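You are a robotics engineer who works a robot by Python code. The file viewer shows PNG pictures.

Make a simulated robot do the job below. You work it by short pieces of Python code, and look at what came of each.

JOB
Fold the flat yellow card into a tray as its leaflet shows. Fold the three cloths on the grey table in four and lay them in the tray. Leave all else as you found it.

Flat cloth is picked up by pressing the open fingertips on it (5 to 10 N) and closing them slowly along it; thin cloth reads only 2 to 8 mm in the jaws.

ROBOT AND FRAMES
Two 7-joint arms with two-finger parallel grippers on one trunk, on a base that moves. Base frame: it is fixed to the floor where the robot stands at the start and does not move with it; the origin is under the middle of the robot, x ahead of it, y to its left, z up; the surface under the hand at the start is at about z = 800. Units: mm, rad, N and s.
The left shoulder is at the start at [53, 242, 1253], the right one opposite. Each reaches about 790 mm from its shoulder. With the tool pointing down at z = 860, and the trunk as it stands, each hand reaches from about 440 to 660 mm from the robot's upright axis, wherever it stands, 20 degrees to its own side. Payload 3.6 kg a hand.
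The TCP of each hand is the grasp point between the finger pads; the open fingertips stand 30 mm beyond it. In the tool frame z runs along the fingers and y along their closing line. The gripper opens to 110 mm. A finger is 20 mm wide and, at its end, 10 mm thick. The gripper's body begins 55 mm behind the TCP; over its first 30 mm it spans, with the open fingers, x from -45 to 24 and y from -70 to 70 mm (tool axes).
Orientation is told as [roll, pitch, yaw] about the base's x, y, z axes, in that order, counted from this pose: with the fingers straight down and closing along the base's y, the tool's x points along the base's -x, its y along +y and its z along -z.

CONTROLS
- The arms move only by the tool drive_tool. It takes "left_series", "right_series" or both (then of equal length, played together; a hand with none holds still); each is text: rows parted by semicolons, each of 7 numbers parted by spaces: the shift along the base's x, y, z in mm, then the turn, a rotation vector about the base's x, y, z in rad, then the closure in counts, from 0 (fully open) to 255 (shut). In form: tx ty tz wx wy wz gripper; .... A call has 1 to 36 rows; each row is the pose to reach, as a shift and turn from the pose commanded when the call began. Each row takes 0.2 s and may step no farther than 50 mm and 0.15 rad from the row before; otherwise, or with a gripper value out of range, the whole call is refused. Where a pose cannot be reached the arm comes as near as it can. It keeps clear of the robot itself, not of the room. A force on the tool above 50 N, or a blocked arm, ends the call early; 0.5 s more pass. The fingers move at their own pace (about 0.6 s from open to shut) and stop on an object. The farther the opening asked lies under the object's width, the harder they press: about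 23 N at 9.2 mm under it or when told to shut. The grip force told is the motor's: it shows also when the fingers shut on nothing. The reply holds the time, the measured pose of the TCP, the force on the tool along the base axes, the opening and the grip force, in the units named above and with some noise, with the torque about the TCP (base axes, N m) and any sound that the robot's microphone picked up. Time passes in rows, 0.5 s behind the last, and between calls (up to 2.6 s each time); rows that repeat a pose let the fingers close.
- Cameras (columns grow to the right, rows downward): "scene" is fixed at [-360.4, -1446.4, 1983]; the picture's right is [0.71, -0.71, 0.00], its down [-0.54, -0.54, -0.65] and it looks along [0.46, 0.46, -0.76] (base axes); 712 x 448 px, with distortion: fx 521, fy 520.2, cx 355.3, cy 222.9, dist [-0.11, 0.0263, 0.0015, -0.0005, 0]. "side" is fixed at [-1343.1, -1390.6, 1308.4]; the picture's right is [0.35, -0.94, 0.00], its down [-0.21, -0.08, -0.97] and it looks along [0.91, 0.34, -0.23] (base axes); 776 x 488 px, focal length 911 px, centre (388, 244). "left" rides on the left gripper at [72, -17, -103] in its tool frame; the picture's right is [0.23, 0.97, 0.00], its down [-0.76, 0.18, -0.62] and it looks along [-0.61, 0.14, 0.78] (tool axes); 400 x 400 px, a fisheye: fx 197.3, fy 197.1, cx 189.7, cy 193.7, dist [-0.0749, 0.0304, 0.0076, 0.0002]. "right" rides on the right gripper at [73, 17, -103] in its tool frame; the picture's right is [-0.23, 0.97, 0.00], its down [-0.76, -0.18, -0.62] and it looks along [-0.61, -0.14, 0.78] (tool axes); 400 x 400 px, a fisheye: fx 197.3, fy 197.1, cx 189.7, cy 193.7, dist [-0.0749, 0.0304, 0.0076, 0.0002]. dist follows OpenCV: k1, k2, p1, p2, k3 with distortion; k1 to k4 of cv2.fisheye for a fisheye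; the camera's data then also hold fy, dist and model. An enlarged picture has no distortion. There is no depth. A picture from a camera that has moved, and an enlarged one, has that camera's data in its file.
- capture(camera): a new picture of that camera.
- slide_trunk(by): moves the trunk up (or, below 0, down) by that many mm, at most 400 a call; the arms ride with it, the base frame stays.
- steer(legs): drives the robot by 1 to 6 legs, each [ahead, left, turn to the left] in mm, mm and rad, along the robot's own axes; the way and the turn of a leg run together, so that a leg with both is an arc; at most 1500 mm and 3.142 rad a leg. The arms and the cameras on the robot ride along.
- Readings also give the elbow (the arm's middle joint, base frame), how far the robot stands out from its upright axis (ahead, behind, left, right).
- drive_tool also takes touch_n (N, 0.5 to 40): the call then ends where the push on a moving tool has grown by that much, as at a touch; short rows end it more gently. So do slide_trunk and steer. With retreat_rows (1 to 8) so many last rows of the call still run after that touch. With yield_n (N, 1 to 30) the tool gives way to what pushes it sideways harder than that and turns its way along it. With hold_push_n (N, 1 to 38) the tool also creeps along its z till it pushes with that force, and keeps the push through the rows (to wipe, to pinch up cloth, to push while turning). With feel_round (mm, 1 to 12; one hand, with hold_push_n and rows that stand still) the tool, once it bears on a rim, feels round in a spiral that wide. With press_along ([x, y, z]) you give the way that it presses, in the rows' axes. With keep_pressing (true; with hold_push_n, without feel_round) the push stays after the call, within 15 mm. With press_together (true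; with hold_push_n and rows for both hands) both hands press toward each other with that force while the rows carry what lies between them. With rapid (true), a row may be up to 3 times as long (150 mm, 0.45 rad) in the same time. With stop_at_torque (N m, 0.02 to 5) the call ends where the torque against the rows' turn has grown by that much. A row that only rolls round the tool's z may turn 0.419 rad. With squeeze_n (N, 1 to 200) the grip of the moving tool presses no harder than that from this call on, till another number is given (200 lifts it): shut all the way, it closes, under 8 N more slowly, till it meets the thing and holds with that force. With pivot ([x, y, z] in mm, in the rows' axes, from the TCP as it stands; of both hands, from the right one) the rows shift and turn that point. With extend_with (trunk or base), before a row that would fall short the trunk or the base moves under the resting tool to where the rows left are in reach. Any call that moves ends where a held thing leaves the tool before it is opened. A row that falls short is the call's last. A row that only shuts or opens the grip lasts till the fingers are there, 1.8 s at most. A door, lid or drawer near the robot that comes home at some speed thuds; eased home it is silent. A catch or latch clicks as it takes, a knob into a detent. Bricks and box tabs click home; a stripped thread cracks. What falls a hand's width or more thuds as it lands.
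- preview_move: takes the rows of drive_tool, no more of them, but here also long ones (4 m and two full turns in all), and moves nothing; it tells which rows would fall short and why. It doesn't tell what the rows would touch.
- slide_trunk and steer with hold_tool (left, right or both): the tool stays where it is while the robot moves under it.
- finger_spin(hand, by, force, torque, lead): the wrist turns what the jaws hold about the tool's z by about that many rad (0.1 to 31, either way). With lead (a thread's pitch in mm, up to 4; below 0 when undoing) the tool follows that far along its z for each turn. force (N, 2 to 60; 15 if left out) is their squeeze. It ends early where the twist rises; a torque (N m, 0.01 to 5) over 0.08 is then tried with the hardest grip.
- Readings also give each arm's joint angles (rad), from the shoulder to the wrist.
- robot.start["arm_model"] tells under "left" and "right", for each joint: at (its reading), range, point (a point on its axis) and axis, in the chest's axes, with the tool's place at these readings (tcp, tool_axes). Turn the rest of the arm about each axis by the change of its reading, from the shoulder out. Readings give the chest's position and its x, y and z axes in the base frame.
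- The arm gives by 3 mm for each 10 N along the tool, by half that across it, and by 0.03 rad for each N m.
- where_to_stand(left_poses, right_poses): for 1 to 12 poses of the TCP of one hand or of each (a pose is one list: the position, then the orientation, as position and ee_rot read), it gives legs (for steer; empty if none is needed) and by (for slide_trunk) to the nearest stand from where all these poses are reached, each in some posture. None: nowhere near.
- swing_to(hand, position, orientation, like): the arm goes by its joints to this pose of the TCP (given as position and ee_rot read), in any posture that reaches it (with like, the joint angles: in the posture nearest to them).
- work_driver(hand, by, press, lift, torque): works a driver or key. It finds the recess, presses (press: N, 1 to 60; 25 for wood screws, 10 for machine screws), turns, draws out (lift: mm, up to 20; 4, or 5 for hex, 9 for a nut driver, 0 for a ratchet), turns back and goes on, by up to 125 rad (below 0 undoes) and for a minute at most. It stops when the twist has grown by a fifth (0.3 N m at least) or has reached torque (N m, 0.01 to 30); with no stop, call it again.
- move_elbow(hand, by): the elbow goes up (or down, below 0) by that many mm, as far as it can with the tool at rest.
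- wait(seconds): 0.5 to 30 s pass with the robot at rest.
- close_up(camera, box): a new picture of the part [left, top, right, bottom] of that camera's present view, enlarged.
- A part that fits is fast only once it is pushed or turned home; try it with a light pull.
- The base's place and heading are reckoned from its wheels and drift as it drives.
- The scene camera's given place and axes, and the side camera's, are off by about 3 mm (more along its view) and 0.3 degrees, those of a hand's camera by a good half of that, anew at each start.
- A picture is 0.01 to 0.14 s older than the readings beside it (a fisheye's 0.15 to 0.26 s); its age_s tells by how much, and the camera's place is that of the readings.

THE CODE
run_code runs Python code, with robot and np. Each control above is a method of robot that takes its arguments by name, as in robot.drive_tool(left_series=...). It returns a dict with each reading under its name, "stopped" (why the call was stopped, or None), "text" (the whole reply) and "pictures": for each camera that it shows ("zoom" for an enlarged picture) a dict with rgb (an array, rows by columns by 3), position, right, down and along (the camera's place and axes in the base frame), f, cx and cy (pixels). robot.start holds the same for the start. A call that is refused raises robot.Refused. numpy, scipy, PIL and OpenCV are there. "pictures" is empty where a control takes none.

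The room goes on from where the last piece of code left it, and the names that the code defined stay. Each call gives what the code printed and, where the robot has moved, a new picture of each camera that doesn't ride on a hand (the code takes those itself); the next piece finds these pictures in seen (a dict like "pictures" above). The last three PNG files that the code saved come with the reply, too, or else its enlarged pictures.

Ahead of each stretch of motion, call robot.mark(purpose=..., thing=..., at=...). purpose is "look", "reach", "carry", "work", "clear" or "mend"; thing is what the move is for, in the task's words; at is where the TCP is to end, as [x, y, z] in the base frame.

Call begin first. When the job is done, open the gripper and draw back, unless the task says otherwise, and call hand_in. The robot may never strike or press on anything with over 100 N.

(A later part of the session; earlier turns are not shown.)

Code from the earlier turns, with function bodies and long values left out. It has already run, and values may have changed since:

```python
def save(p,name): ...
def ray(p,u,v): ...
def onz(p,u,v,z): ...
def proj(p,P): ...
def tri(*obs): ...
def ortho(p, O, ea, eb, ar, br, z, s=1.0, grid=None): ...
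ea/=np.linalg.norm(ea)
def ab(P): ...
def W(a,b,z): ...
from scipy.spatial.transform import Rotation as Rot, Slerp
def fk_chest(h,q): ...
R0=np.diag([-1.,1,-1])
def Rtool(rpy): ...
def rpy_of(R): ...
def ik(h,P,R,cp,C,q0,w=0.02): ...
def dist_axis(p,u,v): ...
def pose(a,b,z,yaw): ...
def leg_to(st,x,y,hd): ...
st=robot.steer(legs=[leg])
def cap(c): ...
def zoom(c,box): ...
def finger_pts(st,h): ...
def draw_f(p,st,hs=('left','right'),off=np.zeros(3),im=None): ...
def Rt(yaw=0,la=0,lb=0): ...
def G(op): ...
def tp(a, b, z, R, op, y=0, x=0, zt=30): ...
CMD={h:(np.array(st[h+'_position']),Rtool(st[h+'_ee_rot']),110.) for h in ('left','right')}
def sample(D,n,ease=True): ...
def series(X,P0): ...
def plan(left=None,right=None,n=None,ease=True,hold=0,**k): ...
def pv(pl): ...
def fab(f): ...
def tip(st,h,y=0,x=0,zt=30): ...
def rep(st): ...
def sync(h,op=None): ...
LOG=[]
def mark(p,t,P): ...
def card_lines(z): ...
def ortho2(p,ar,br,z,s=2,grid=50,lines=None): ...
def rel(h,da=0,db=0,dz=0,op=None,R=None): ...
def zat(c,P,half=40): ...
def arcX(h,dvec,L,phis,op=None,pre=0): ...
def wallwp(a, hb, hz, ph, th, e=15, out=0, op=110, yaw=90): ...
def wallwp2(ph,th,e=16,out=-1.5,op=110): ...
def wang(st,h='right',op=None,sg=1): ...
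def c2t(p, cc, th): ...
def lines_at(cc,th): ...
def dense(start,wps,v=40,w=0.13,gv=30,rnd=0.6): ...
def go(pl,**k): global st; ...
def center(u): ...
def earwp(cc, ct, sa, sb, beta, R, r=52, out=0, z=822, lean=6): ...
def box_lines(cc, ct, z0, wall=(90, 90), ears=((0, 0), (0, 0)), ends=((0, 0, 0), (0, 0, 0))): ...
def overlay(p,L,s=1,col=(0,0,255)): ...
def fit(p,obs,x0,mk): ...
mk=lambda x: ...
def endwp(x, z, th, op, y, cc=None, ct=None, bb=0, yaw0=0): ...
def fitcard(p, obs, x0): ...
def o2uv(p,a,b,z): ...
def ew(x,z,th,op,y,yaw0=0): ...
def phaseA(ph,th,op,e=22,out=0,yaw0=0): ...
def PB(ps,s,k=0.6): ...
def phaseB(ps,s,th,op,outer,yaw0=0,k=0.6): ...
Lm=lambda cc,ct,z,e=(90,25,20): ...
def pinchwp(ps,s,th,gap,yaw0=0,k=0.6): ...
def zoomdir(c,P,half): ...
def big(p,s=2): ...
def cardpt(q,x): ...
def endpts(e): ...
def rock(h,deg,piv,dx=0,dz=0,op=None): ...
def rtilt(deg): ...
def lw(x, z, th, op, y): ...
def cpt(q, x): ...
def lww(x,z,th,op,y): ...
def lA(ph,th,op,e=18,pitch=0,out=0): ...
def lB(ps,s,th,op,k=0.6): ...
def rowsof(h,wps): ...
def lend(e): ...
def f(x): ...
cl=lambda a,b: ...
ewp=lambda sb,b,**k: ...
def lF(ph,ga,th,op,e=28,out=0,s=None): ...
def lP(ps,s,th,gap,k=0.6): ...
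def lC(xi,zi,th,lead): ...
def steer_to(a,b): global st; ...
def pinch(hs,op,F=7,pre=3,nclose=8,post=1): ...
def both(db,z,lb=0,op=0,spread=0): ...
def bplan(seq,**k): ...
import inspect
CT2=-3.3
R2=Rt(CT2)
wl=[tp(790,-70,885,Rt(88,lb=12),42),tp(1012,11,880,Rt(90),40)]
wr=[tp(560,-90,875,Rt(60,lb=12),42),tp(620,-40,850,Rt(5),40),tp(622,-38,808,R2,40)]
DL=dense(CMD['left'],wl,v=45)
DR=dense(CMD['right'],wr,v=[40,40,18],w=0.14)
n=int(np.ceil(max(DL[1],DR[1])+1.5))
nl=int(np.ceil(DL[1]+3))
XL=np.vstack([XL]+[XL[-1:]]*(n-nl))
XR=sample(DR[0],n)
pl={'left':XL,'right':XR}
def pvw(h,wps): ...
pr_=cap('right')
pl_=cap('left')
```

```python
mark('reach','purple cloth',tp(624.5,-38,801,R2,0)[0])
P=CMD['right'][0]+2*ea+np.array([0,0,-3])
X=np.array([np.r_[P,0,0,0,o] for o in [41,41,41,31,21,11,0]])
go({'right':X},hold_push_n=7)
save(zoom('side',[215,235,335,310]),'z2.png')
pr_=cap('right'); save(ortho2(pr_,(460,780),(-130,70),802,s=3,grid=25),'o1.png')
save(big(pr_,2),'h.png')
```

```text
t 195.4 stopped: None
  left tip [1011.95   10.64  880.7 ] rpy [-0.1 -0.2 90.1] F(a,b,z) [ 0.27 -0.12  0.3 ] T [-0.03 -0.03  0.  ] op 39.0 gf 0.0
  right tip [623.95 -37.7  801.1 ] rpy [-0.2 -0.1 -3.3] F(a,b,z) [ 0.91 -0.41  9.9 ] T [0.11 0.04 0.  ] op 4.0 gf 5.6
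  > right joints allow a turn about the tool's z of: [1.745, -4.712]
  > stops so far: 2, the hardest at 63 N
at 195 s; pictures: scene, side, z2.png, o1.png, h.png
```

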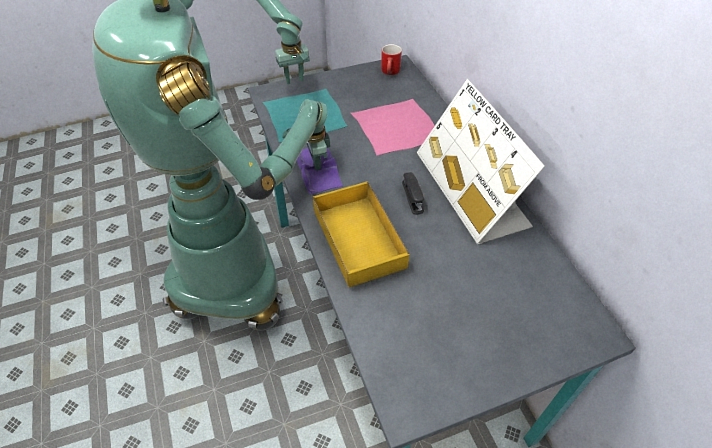

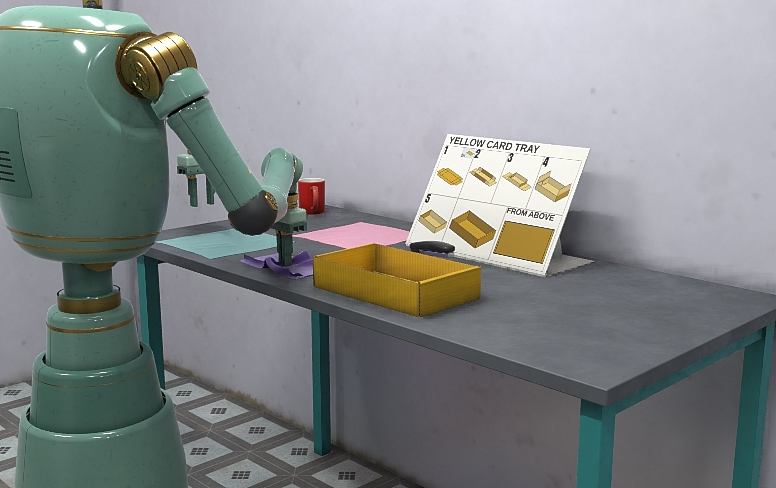

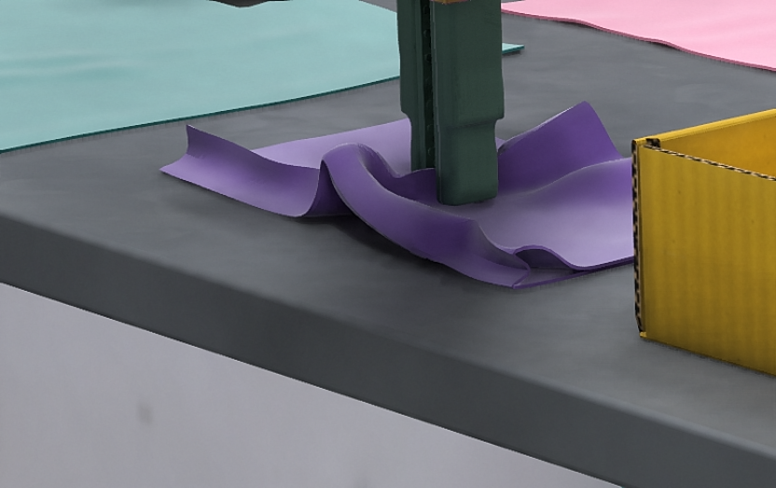

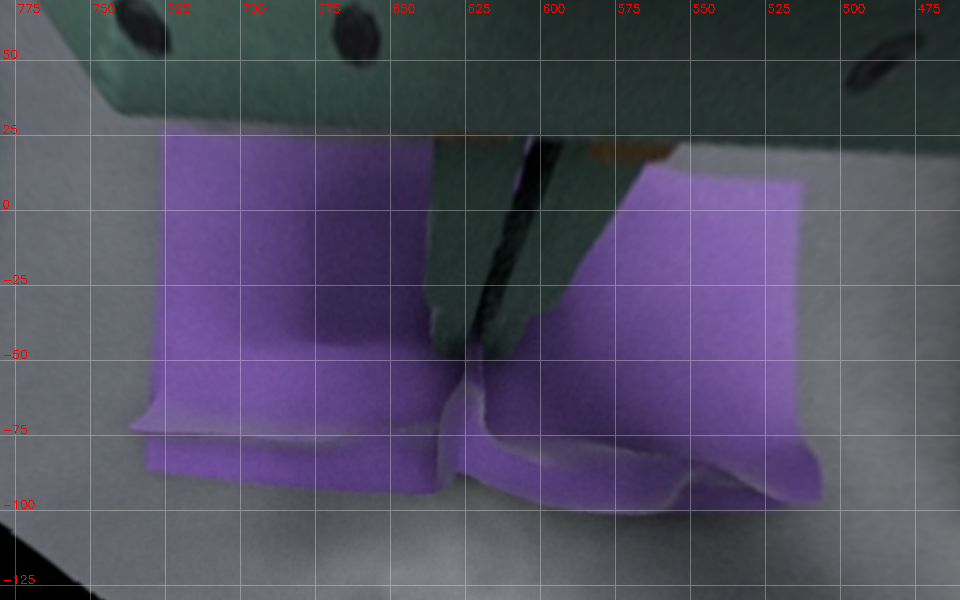

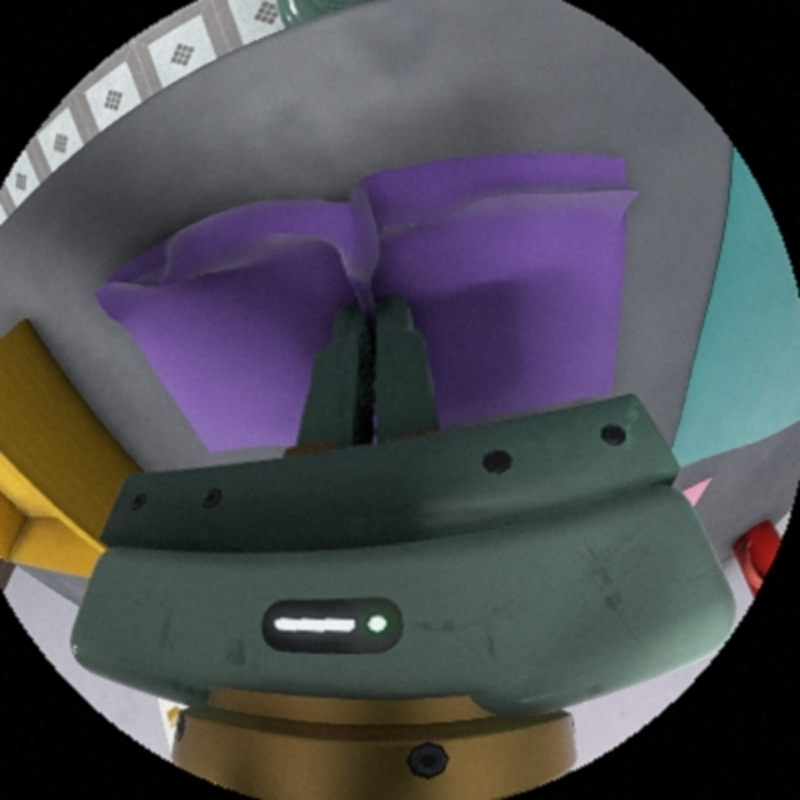

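```python
for s_ in LOG[-8:]: print(s_['clock'],s_['right_opening'],s_['right_grasp_force'],s_['left_opening'],s_['left_grasp_force'])
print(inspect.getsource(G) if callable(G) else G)
save(zoom('scene',[275,135,365,205]),'z2.png')
pl_=cap('left'); save(big(pl_,2),'h.png')
```

```text
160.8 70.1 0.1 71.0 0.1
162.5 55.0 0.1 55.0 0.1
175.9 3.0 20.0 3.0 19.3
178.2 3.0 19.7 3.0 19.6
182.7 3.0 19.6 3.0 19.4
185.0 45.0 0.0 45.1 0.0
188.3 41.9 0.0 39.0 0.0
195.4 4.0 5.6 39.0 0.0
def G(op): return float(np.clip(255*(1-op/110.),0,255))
at 195 s; pictures: z2.png, h.png
```

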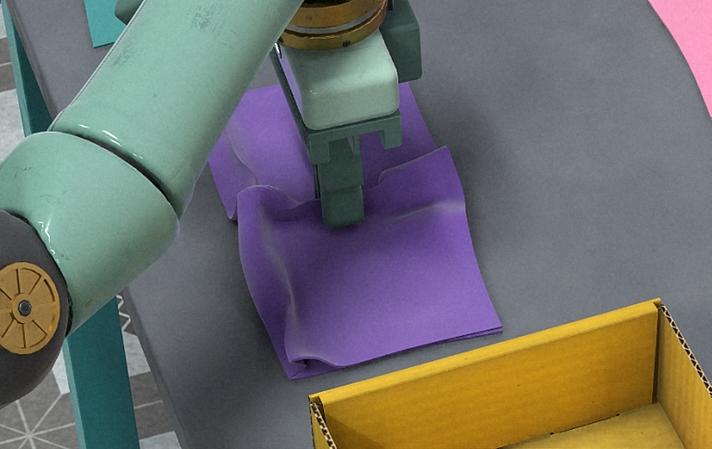

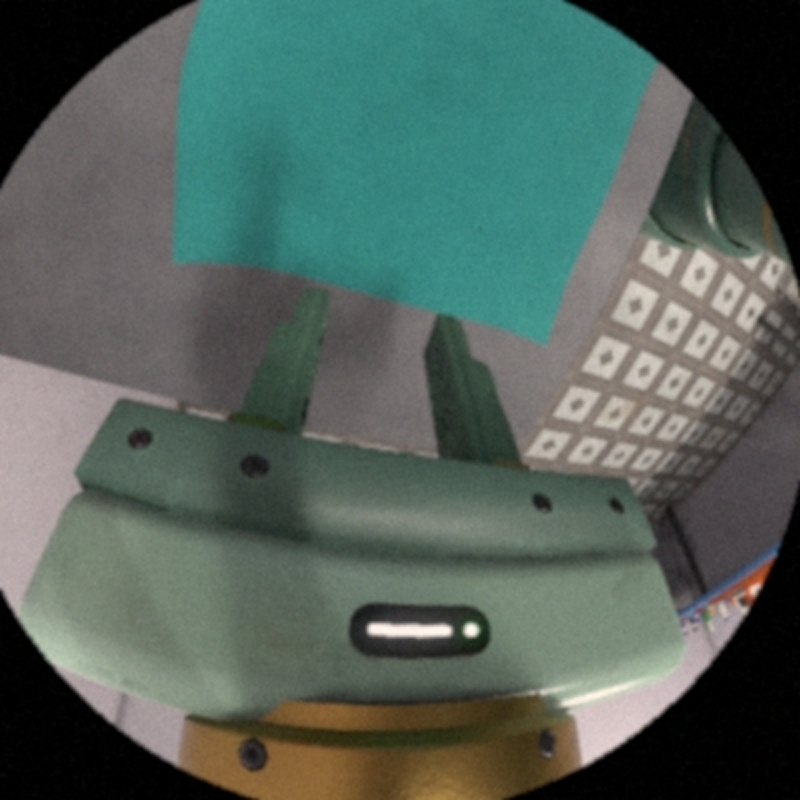

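```python
mark('work','purple cloth',tp(624,-38,865,R2,0)[0])
P,R_,o=CMD['right']; CMD['right']=(P+np.array([0,0,-2.5]),R_,0)
go(plan(right=[tp(624,-38,865,R2,0)],v=14))
save(zoom('side',[215,215,350,300]),'z2.png')
save(zoom('scene',[275,125,375,205]),'z1.png')
pr_=cap('right'); save(big(pr_,2),'h.png')
```

```text
t 197.3 stopped: None
  left tip [1011.76   10.94  880.6 ] rpy [-0.1 -0.2 90.1] F(a,b,z) [ 0.31 -0.03  0.1 ] T [-0.02 -0.05  0.  ] op 39.0 gf 0.0
  right tip [623.73 -38.06 864.8 ] rpy [-0.3  0.3 -3.3] F(a,b,z) [0.16 0.36 0.2 ] T [ 0.05 -0.02 -0.01] op 3.8 gf 5.0
  > right joints allow a turn about the tool's z of: [1.047, -5.061]
  > stops so far: 2, the hardest at 63 N
at 198 s; pictures: scene, side, z2.png, z1.png, h.png
```

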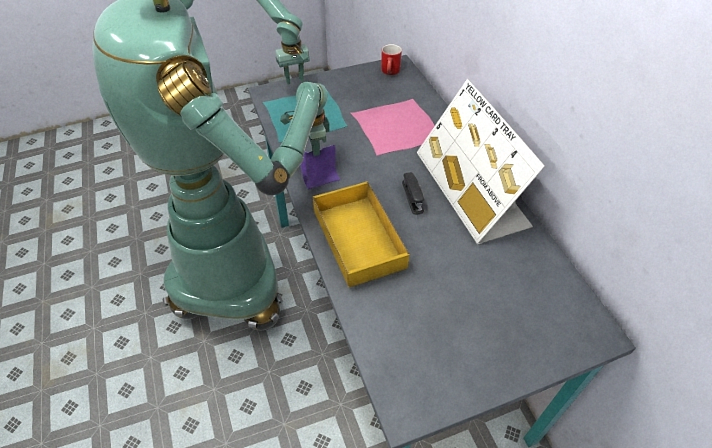

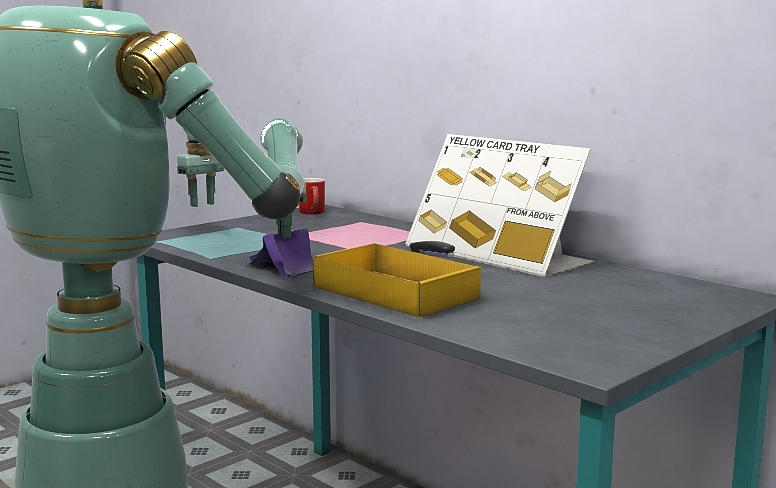

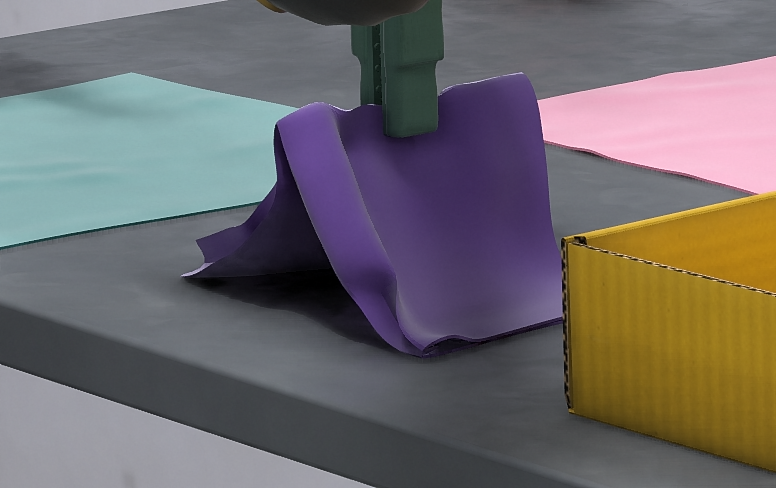

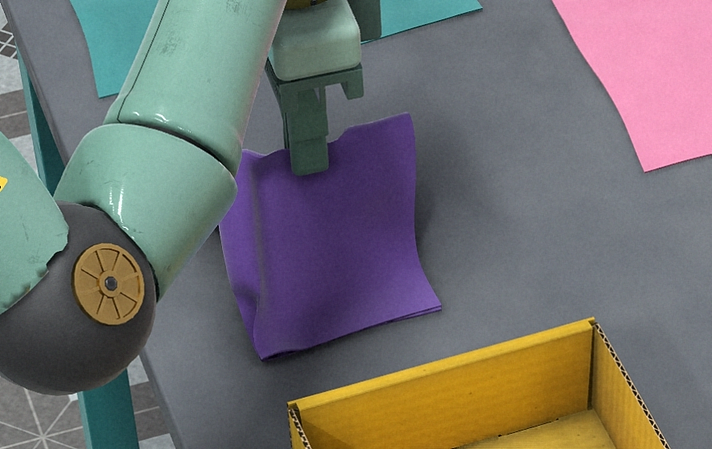

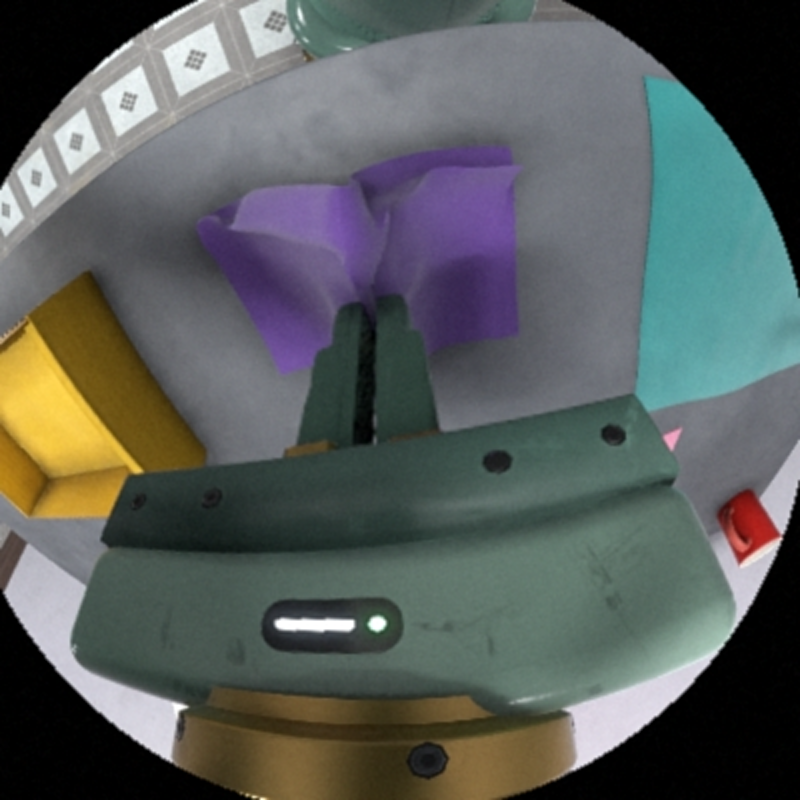

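```python
wr=[tp(620,-37,945,R2,0),tp(545,-28,995,Rt(-2),0),tp(400,-17,995,Rt(0,la=-2),0),tp(300,-15,975,Rt(0,la=-6),0),tp(235,-15,935,Rt(0,la=-12),0)]
pl=plan(right=wr,v=[22,28,32,30,22],rnd=0.8)
pv(pl)
mark('carry','purple cloth',wr[-1][0])
go(pl)
save(zoom('side',[300,190,490,320]),'z2.png')
save(zoom('scene',[290,160,450,295]),'z1.png')
pr_=cap('right'); save(big(pr_,2),'h.png')
```

```text
20 rows: every row is in reach
t 202.0 stopped: None
  left tip [1011.53   10.93  880.5 ] rpy [-0.1 -0.2 90.1] F(a,b,z) [ 0.77 -0.24  0.1 ] T [-0.05 -0.1   0.  ] op 39.0 gf 0.0
  right tip [234.66 -15.79 933.75] rpy [-11.9   0.2  -0.2] F(a,b,z) [ 0.01  0.76 -0.1 ] T [ 0.09  0.01 -0.01] op 3.8 gf 4.6
  > right joints allow a turn about the tool's z of: [2.094, -3.84]
  > stops so far: 2, the hardest at 63 N
at 202 s; pictures: scene, side, z2.png, z1.png, h.png
```

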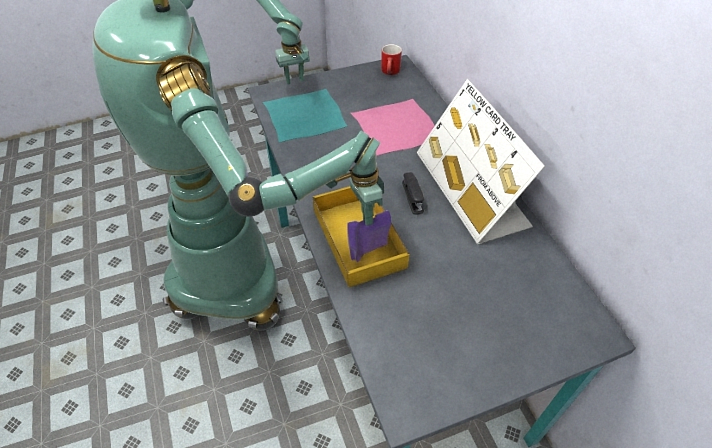

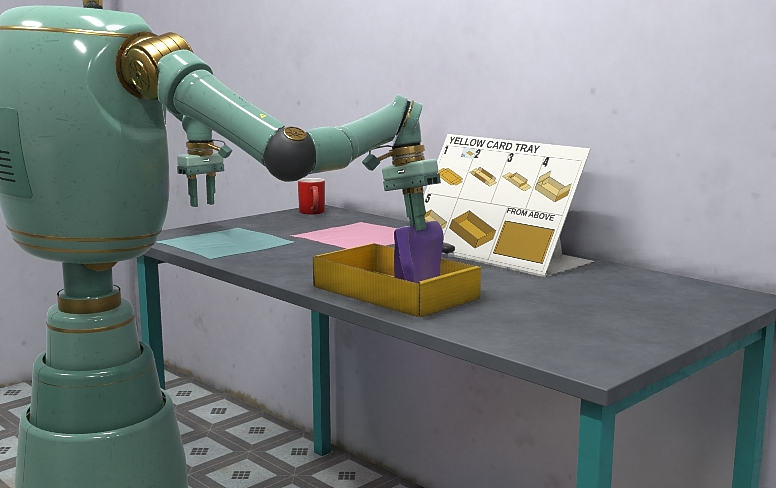

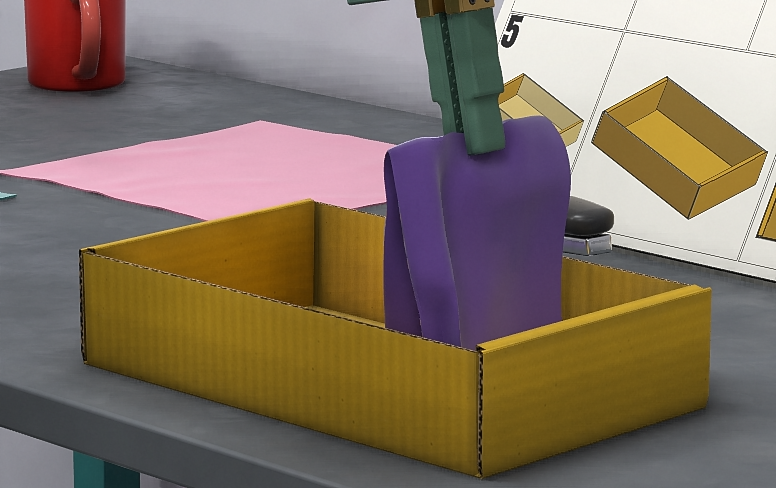

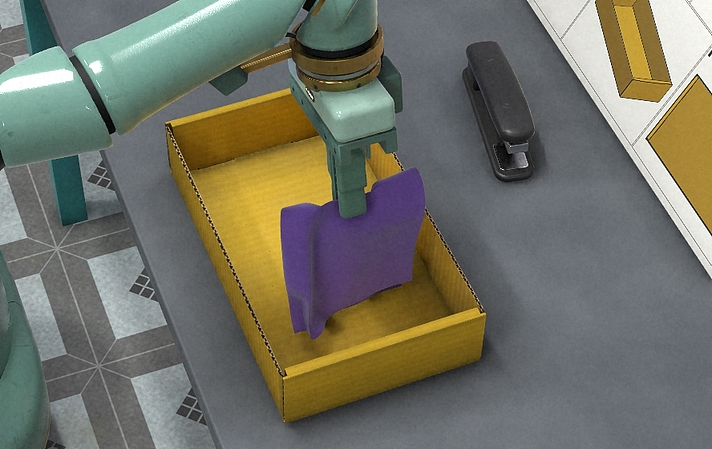

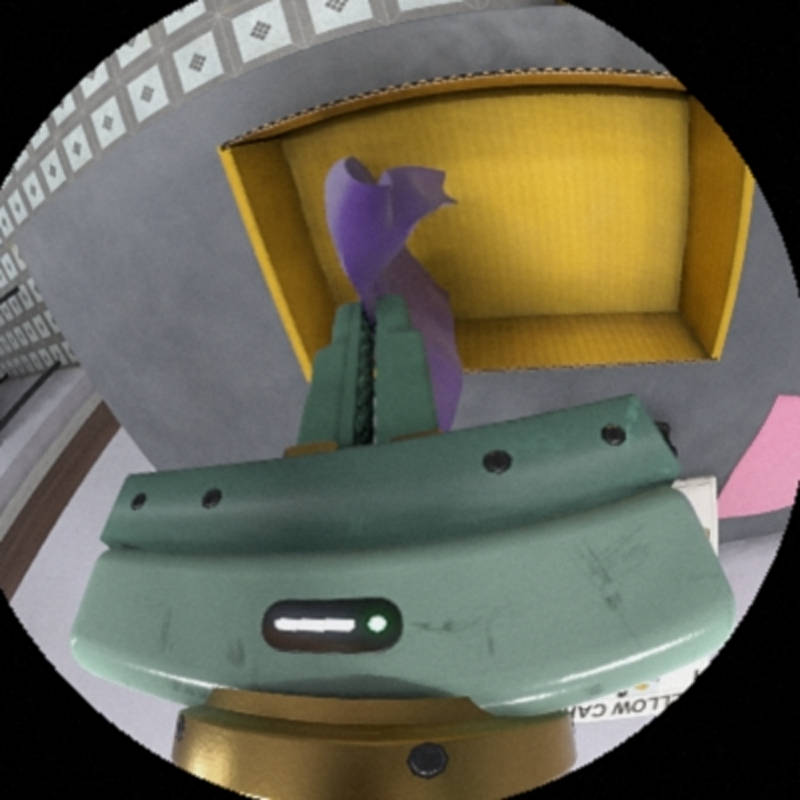

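```python
zs=zoom('scene',[290,160,450,295])
save(ortho2(pr_,(100,480),(-140,110),866,s=2.5,grid=25),'o1.png')
save(ortho2(pr_,(100,480),(-140,110),802.5,s=2.5,grid=25),'o2.png')
save(zoom('scene',[335,200,405,275]),'z1.png')
for nm,(u,v) in dict(nearL=(296,336),nearR=(317,339),far=(412,281)).items():
    print(nm,[ab(onz(zs,u,v,z)).round(0) for z in (815,822,830)])
for nm,(u,v) in dict(c1=(456/2,202/2),c2=(444/2,172/2),c3=(449/2,297/2)).items():
    print(nm,[ab(onz(pr_,u,v,z)).round(0) for z in (815,822,830)])
```

```text
nearL [array([216., -73., 815.]), array([212., -75., 822.]), array([206., -77., 830.])]
nearR [array([207., -58., 815.]), array([203., -60., 822.]), array([197., -62., 830.])]
far [array([236.,  41., 815.]), array([231.,  39., 822.]), array([226.,  36., 830.])]
c1 [array([263., -32., 815.]), array([264., -34., 822.]), array([264., -35., 830.])]
c2 [array([260., -53., 815.]), array([260., -54., 822.]), array([261., -55., 830.])]
c3 [array([248.,  36., 815.]), array([249.,  32., 822.]), array([250.,  28., 830.])]
at 202 s; pictures: o1.png, o2.png, z1.png
```

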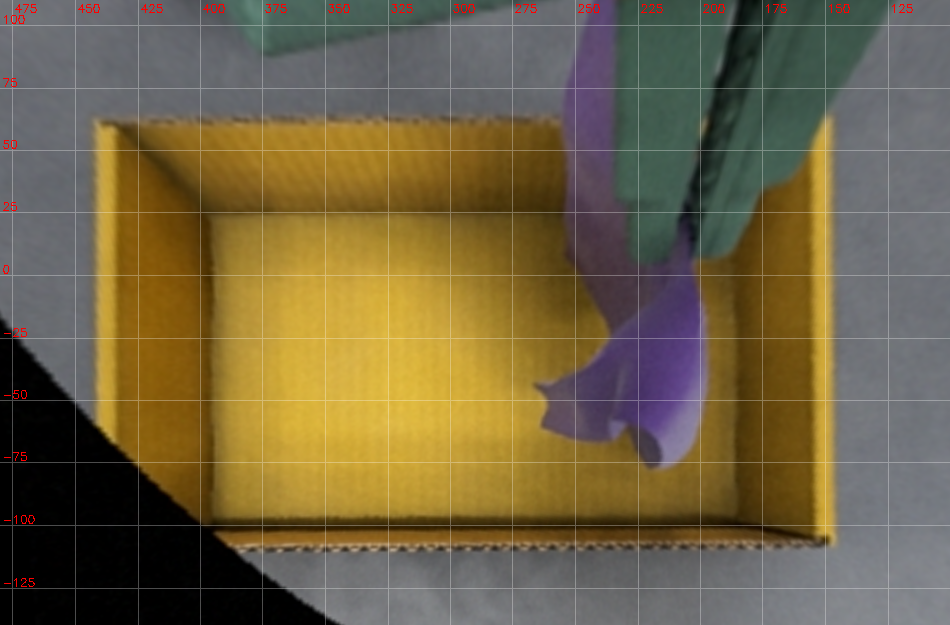

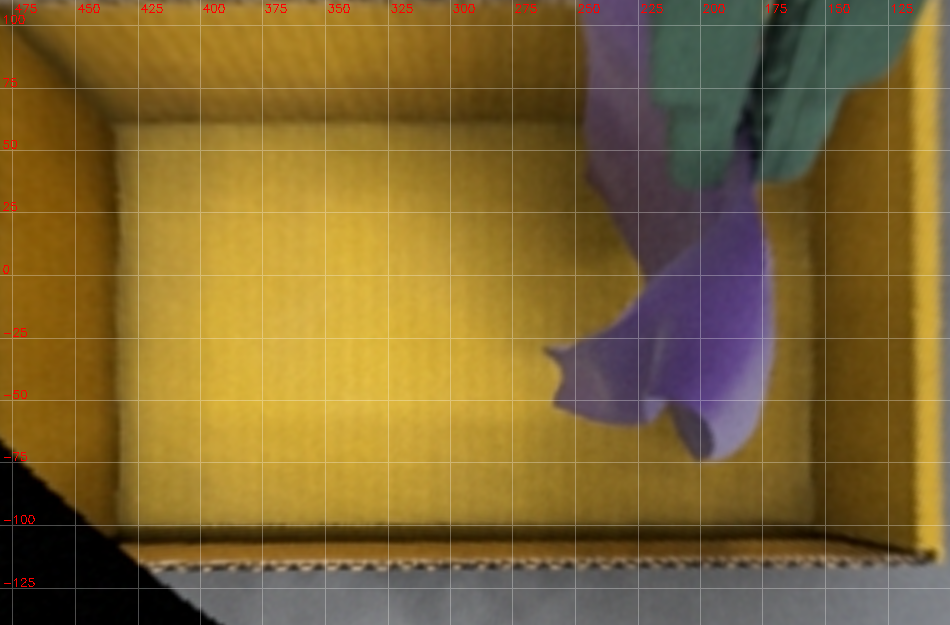

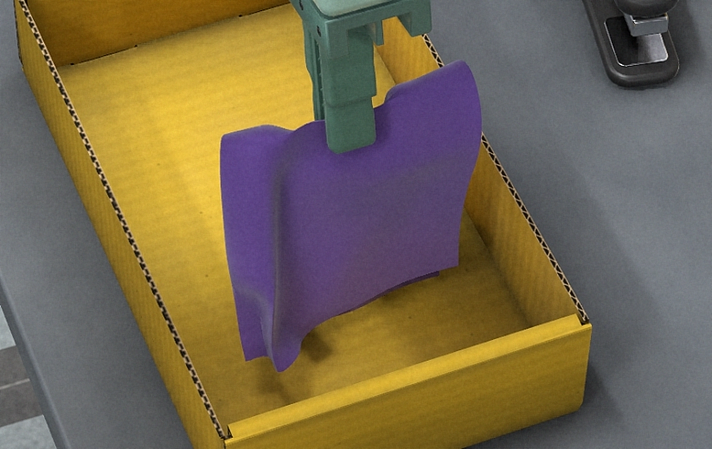

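```python
B=-20
wr=[tp(183,B,926,Rt(0,la=-14),0),tp(183,B,913,Rt(0,la=-15),0),tp(212,B,901,Rt(0,la=-18),0),tp(244,B,881,Rt(0,la=-22),0),tp(274,B,853,Rt(0,la=-26),0),tp(297,B,828,Rt(0,la=-29),0),tp(308,B,819,Rt(0,la=-30),0)]
pl=plan(right=wr,v=[16,10,16,16,16,16,14],rnd=0.4)
r=pv(pl)
if 'every row is in reach' in r['text']:
    mark('carry','purple cloth',wr[-1][0])
    go(pl)
    save(zoom('scene',[315,180,425,290]),'z1.png')
    pr_=cap('right'); save(big(pr_,2),'h.png')
    save(ortho2(pr_,(100,480),(-140,110),806,s=2.5,grid=25),'o2.png')
```

```text
17 rows: every row is in reach
t 206.2 stopped: None
  left tip [1011.67   10.98  880.5 ] rpy [-0.1 -0.2 90.1] F(a,b,z) [ 0.46 -0.21  0.2 ] T [-0.04 -0.06  0.  ] op 39.0 gf 0.2
  right tip [307.62 -20.3  818.55] rpy [-29.7   0.2  -0.2] F(a,b,z) [-0.51  1.55  0.2 ] T [ 0.19  0.08 -0.08] op 3.8 gf 5.9
  > right joints allow a turn about the tool's z of: [3.142, -4.189]
  > stops so far: 2, the hardest at 63 N
at 206 s; pictures: scene, side, z1.png, h.png, o2.png
```

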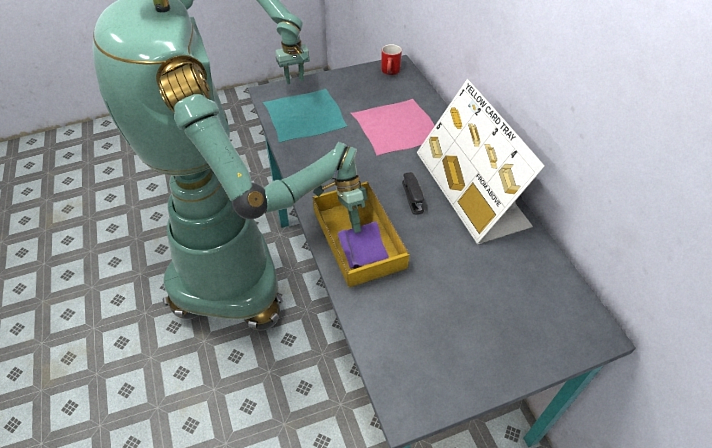

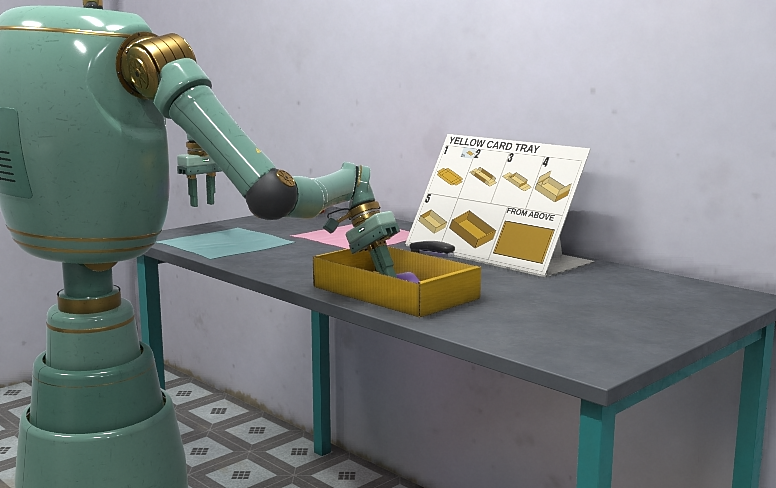

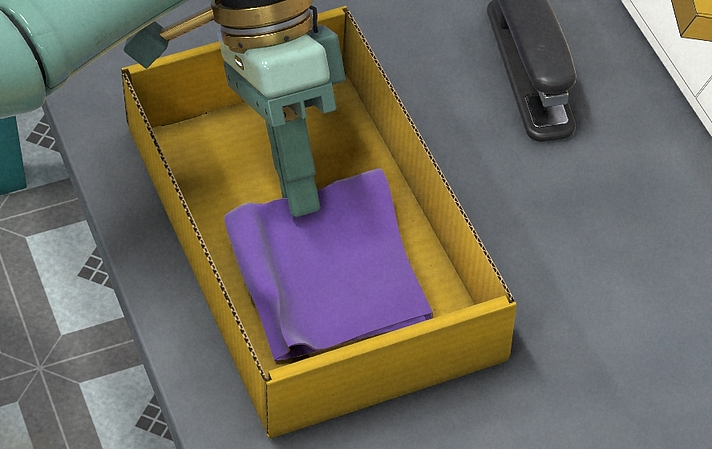

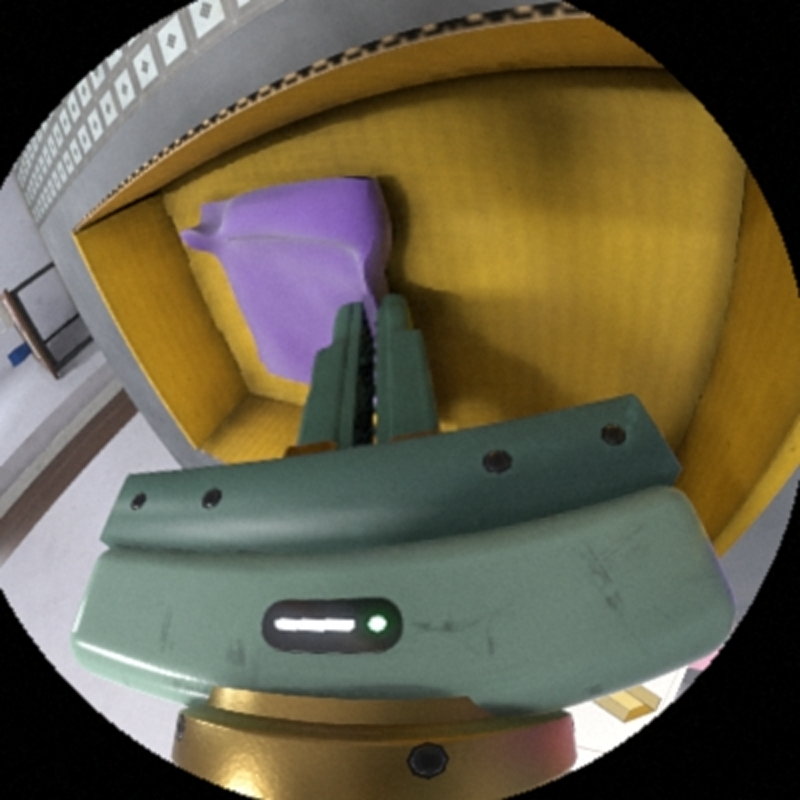

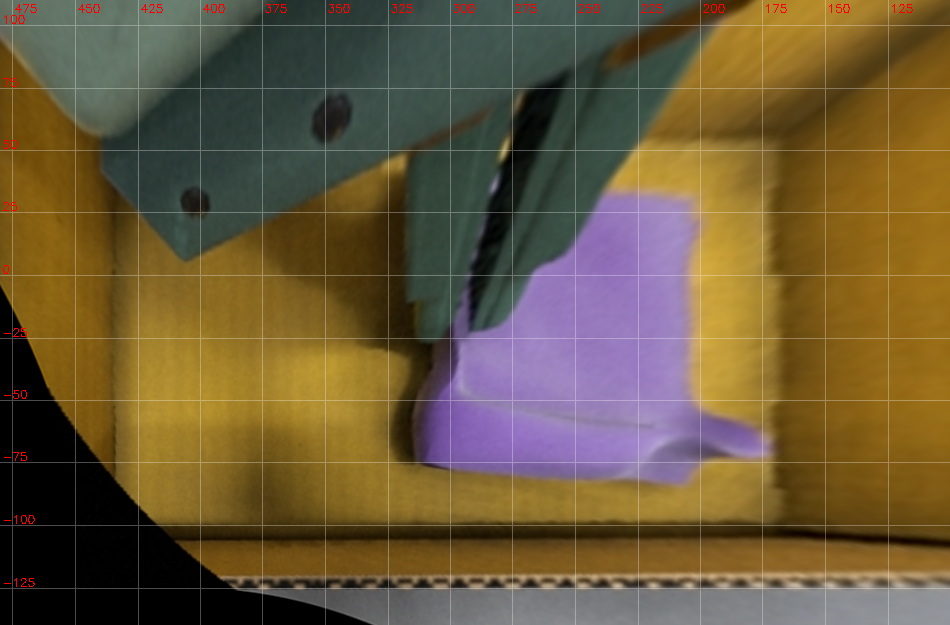

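```python
mark('clear','purple cloth',tp(332,B,885,Rt(0,la=-20),34)[0])
wr=[tp(308,B,819,Rt(0,la=-30),24),tp(318,B,840,Rt(0,la=-29),30),tp(334,B,885,Rt(3,la=-20),36)]
go(plan(right=wr,v=[16,16,24],gv=14,rnd=0.4))
wr=[tp(450,-15,925,Rt(25,la=-8),40),tp(720,0,905,Rt(80),40),tp(818,4,865,Rt(90),40)]
pl=plan(right=wr,v=42,w=0.14)
r=pv(pl)
if 'every row is in reach' in r['text']:
    mark('reach','teal cloth',wr[-1][0])
    go(pl)
    save(zoom('scene',[315,180,425,290]),'z1.png')
    pr_=cap('right'); pl_=cap('left')
    save(ortho2(pr_,(700,950),(-170,170),800,s=2.5,grid=25),'o1.png')
    save(ortho2(pl_,(850,1100),(-170,170),799.5,s=2.5,grid=25),'o2.png')
```

```text
t 208.3 stopped: None
  left tip [1011.62   10.89  880.5 ] rpy [-0.1 -0.2 90.1] F(a,b,z) [0.58 0.07 0.  ] T [ 0.   -0.09  0.  ] op 39.0 gf 0.1
  right tip [333.78 -20.52 884.29] rpy [-19.9   1.2   2.7] F(a,b,z) [-0.31  1.02  0.1 ] T [ 0.14  0.05 -0.02] op 35.2 gf 0.1
  > right joints allow a turn about the tool's z of: [3.316, -4.189]
  > stops so far: 2, the hardest at 63 N
15 rows: every row is in reach
t 211.9 stopped: None
  left tip [1011.76   10.94  880.5 ] rpy [-0.1 -0.2 90.1] F(a,b,z) [ 0.68 -0.2   0.2 ] T [-0.04 -0.09 -0.02] op 39.0 gf 0.1
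  right tip [817.98   3.63 864.2 ] rpy [ 0.1  0.1 90. ] F(a,b,z) [0.03 0.31 0.2 ] T [ 0.05 -0.    0.01] op 38.2 gf 0.0
  > right joints allow a turn about the tool's z of: [2.793, -3.316]
  > stops so far: 2, the hardest at 63 N
at 212 s; pictures: scene, side, z1.png, o1.png, o2.png
```

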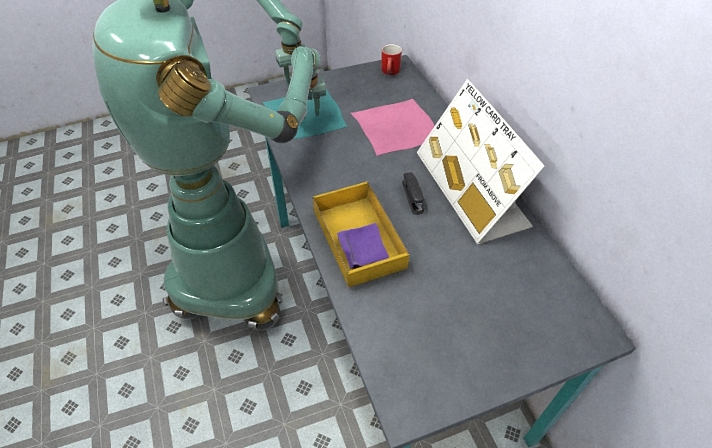

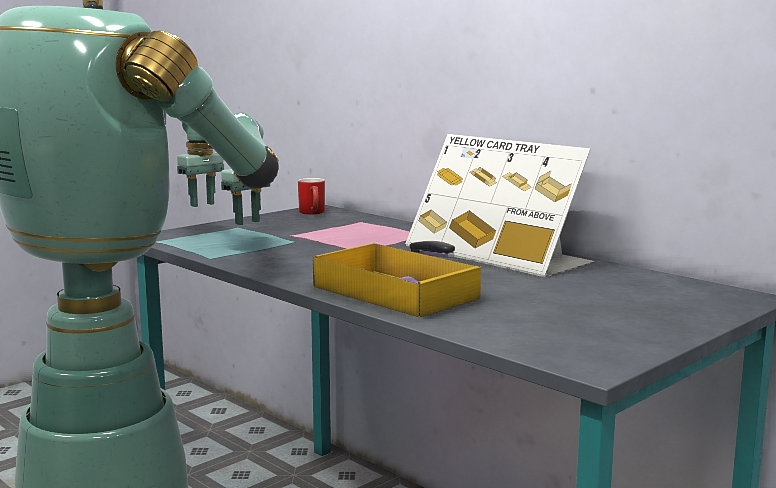

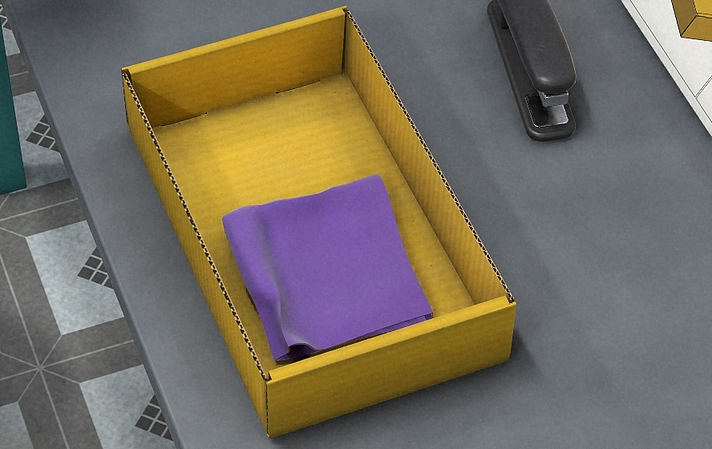

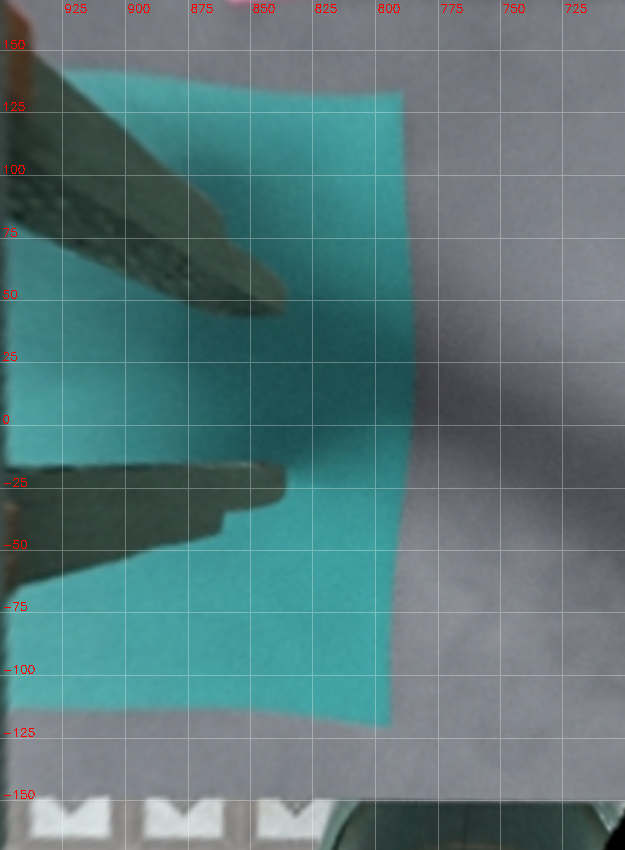

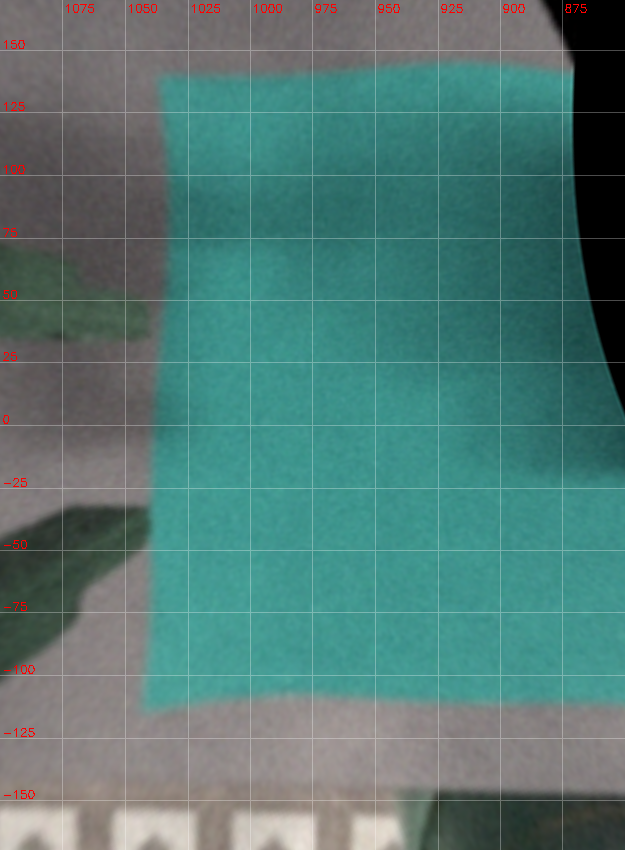

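```python
CTc=-1.2; PL=np.array([1008,14.]); PR=np.array([815,7.])
e_=both(0,804.5,0,39)
mark('reach','teal cloth',e_[1][0])
go(bplan([e_],v=22))
def pinch2(hs,op,F=7,dz=-1.5):
    ops=[op,op]+list(np.linspace(op,0,5)[1:])+[0]
    return go({h:np.array([np.r_[CMD[h][0]+np.array([0,0,dz]),0,0,0,o] for o in ops]) for h in hs},hold_push_n=F)
pinch2(('left','right'),39)
save(zoom('side',[150,195,310,285]),'z2.png')
pr_=cap('right'); pl_=cap('left'); save(np.hstack([big(pl_,2),big(pr_,2)]),'h.png')
```

```text
t 213.4 stopped: None
  left tip [1007.68   14.64  804.5 ] rpy [ 0.3 -0.2 88.8] F(a,b,z) [ 0.54 -0.02  0.1 ] T [-0.02 -0.08  0.  ] op 39.0 gf 0.0
  right tip [814.82   7.13 803.7 ] rpy [-0.2  0.4 88.9] F(a,b,z) [0.26 0.32 0.4 ] T [ 0.06 -0.05  0.01] op 38.2 gf 0.1
  > left joints allow a turn about the tool's z of: [2.269, -4.363]
  > right joints allow a turn about the tool's z of: [2.443, -3.142]
  > stops so far: 2, the hardest at 63 N
t 220.3 stopped: None
  left tip [1006.85   13.85  799.8 ] rpy [ 0.1 -0.4 88.9] F(a,b,z) [ 0.58 -2.12  8.8 ] T [-0.05 -0.06  0.  ] op 2.2 gf 22.5
  right tip [815.46   6.16 801.3 ] rpy [-0.1  0.3 88.9] F(a,b,z) [0.28 0.86 6.6 ] T [ 0.04 -0.03  0.02] op 2.6 gf 9.1
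  > left joints allow a turn about the tool's z of: [2.269, -4.363]
  > right joints allow a turn about the tool's z of: [2.618, -3.142]
  > stops so far: 2, the hardest at 63 N
at 220 s; pictures: scene, side, z2.png, h.png
```

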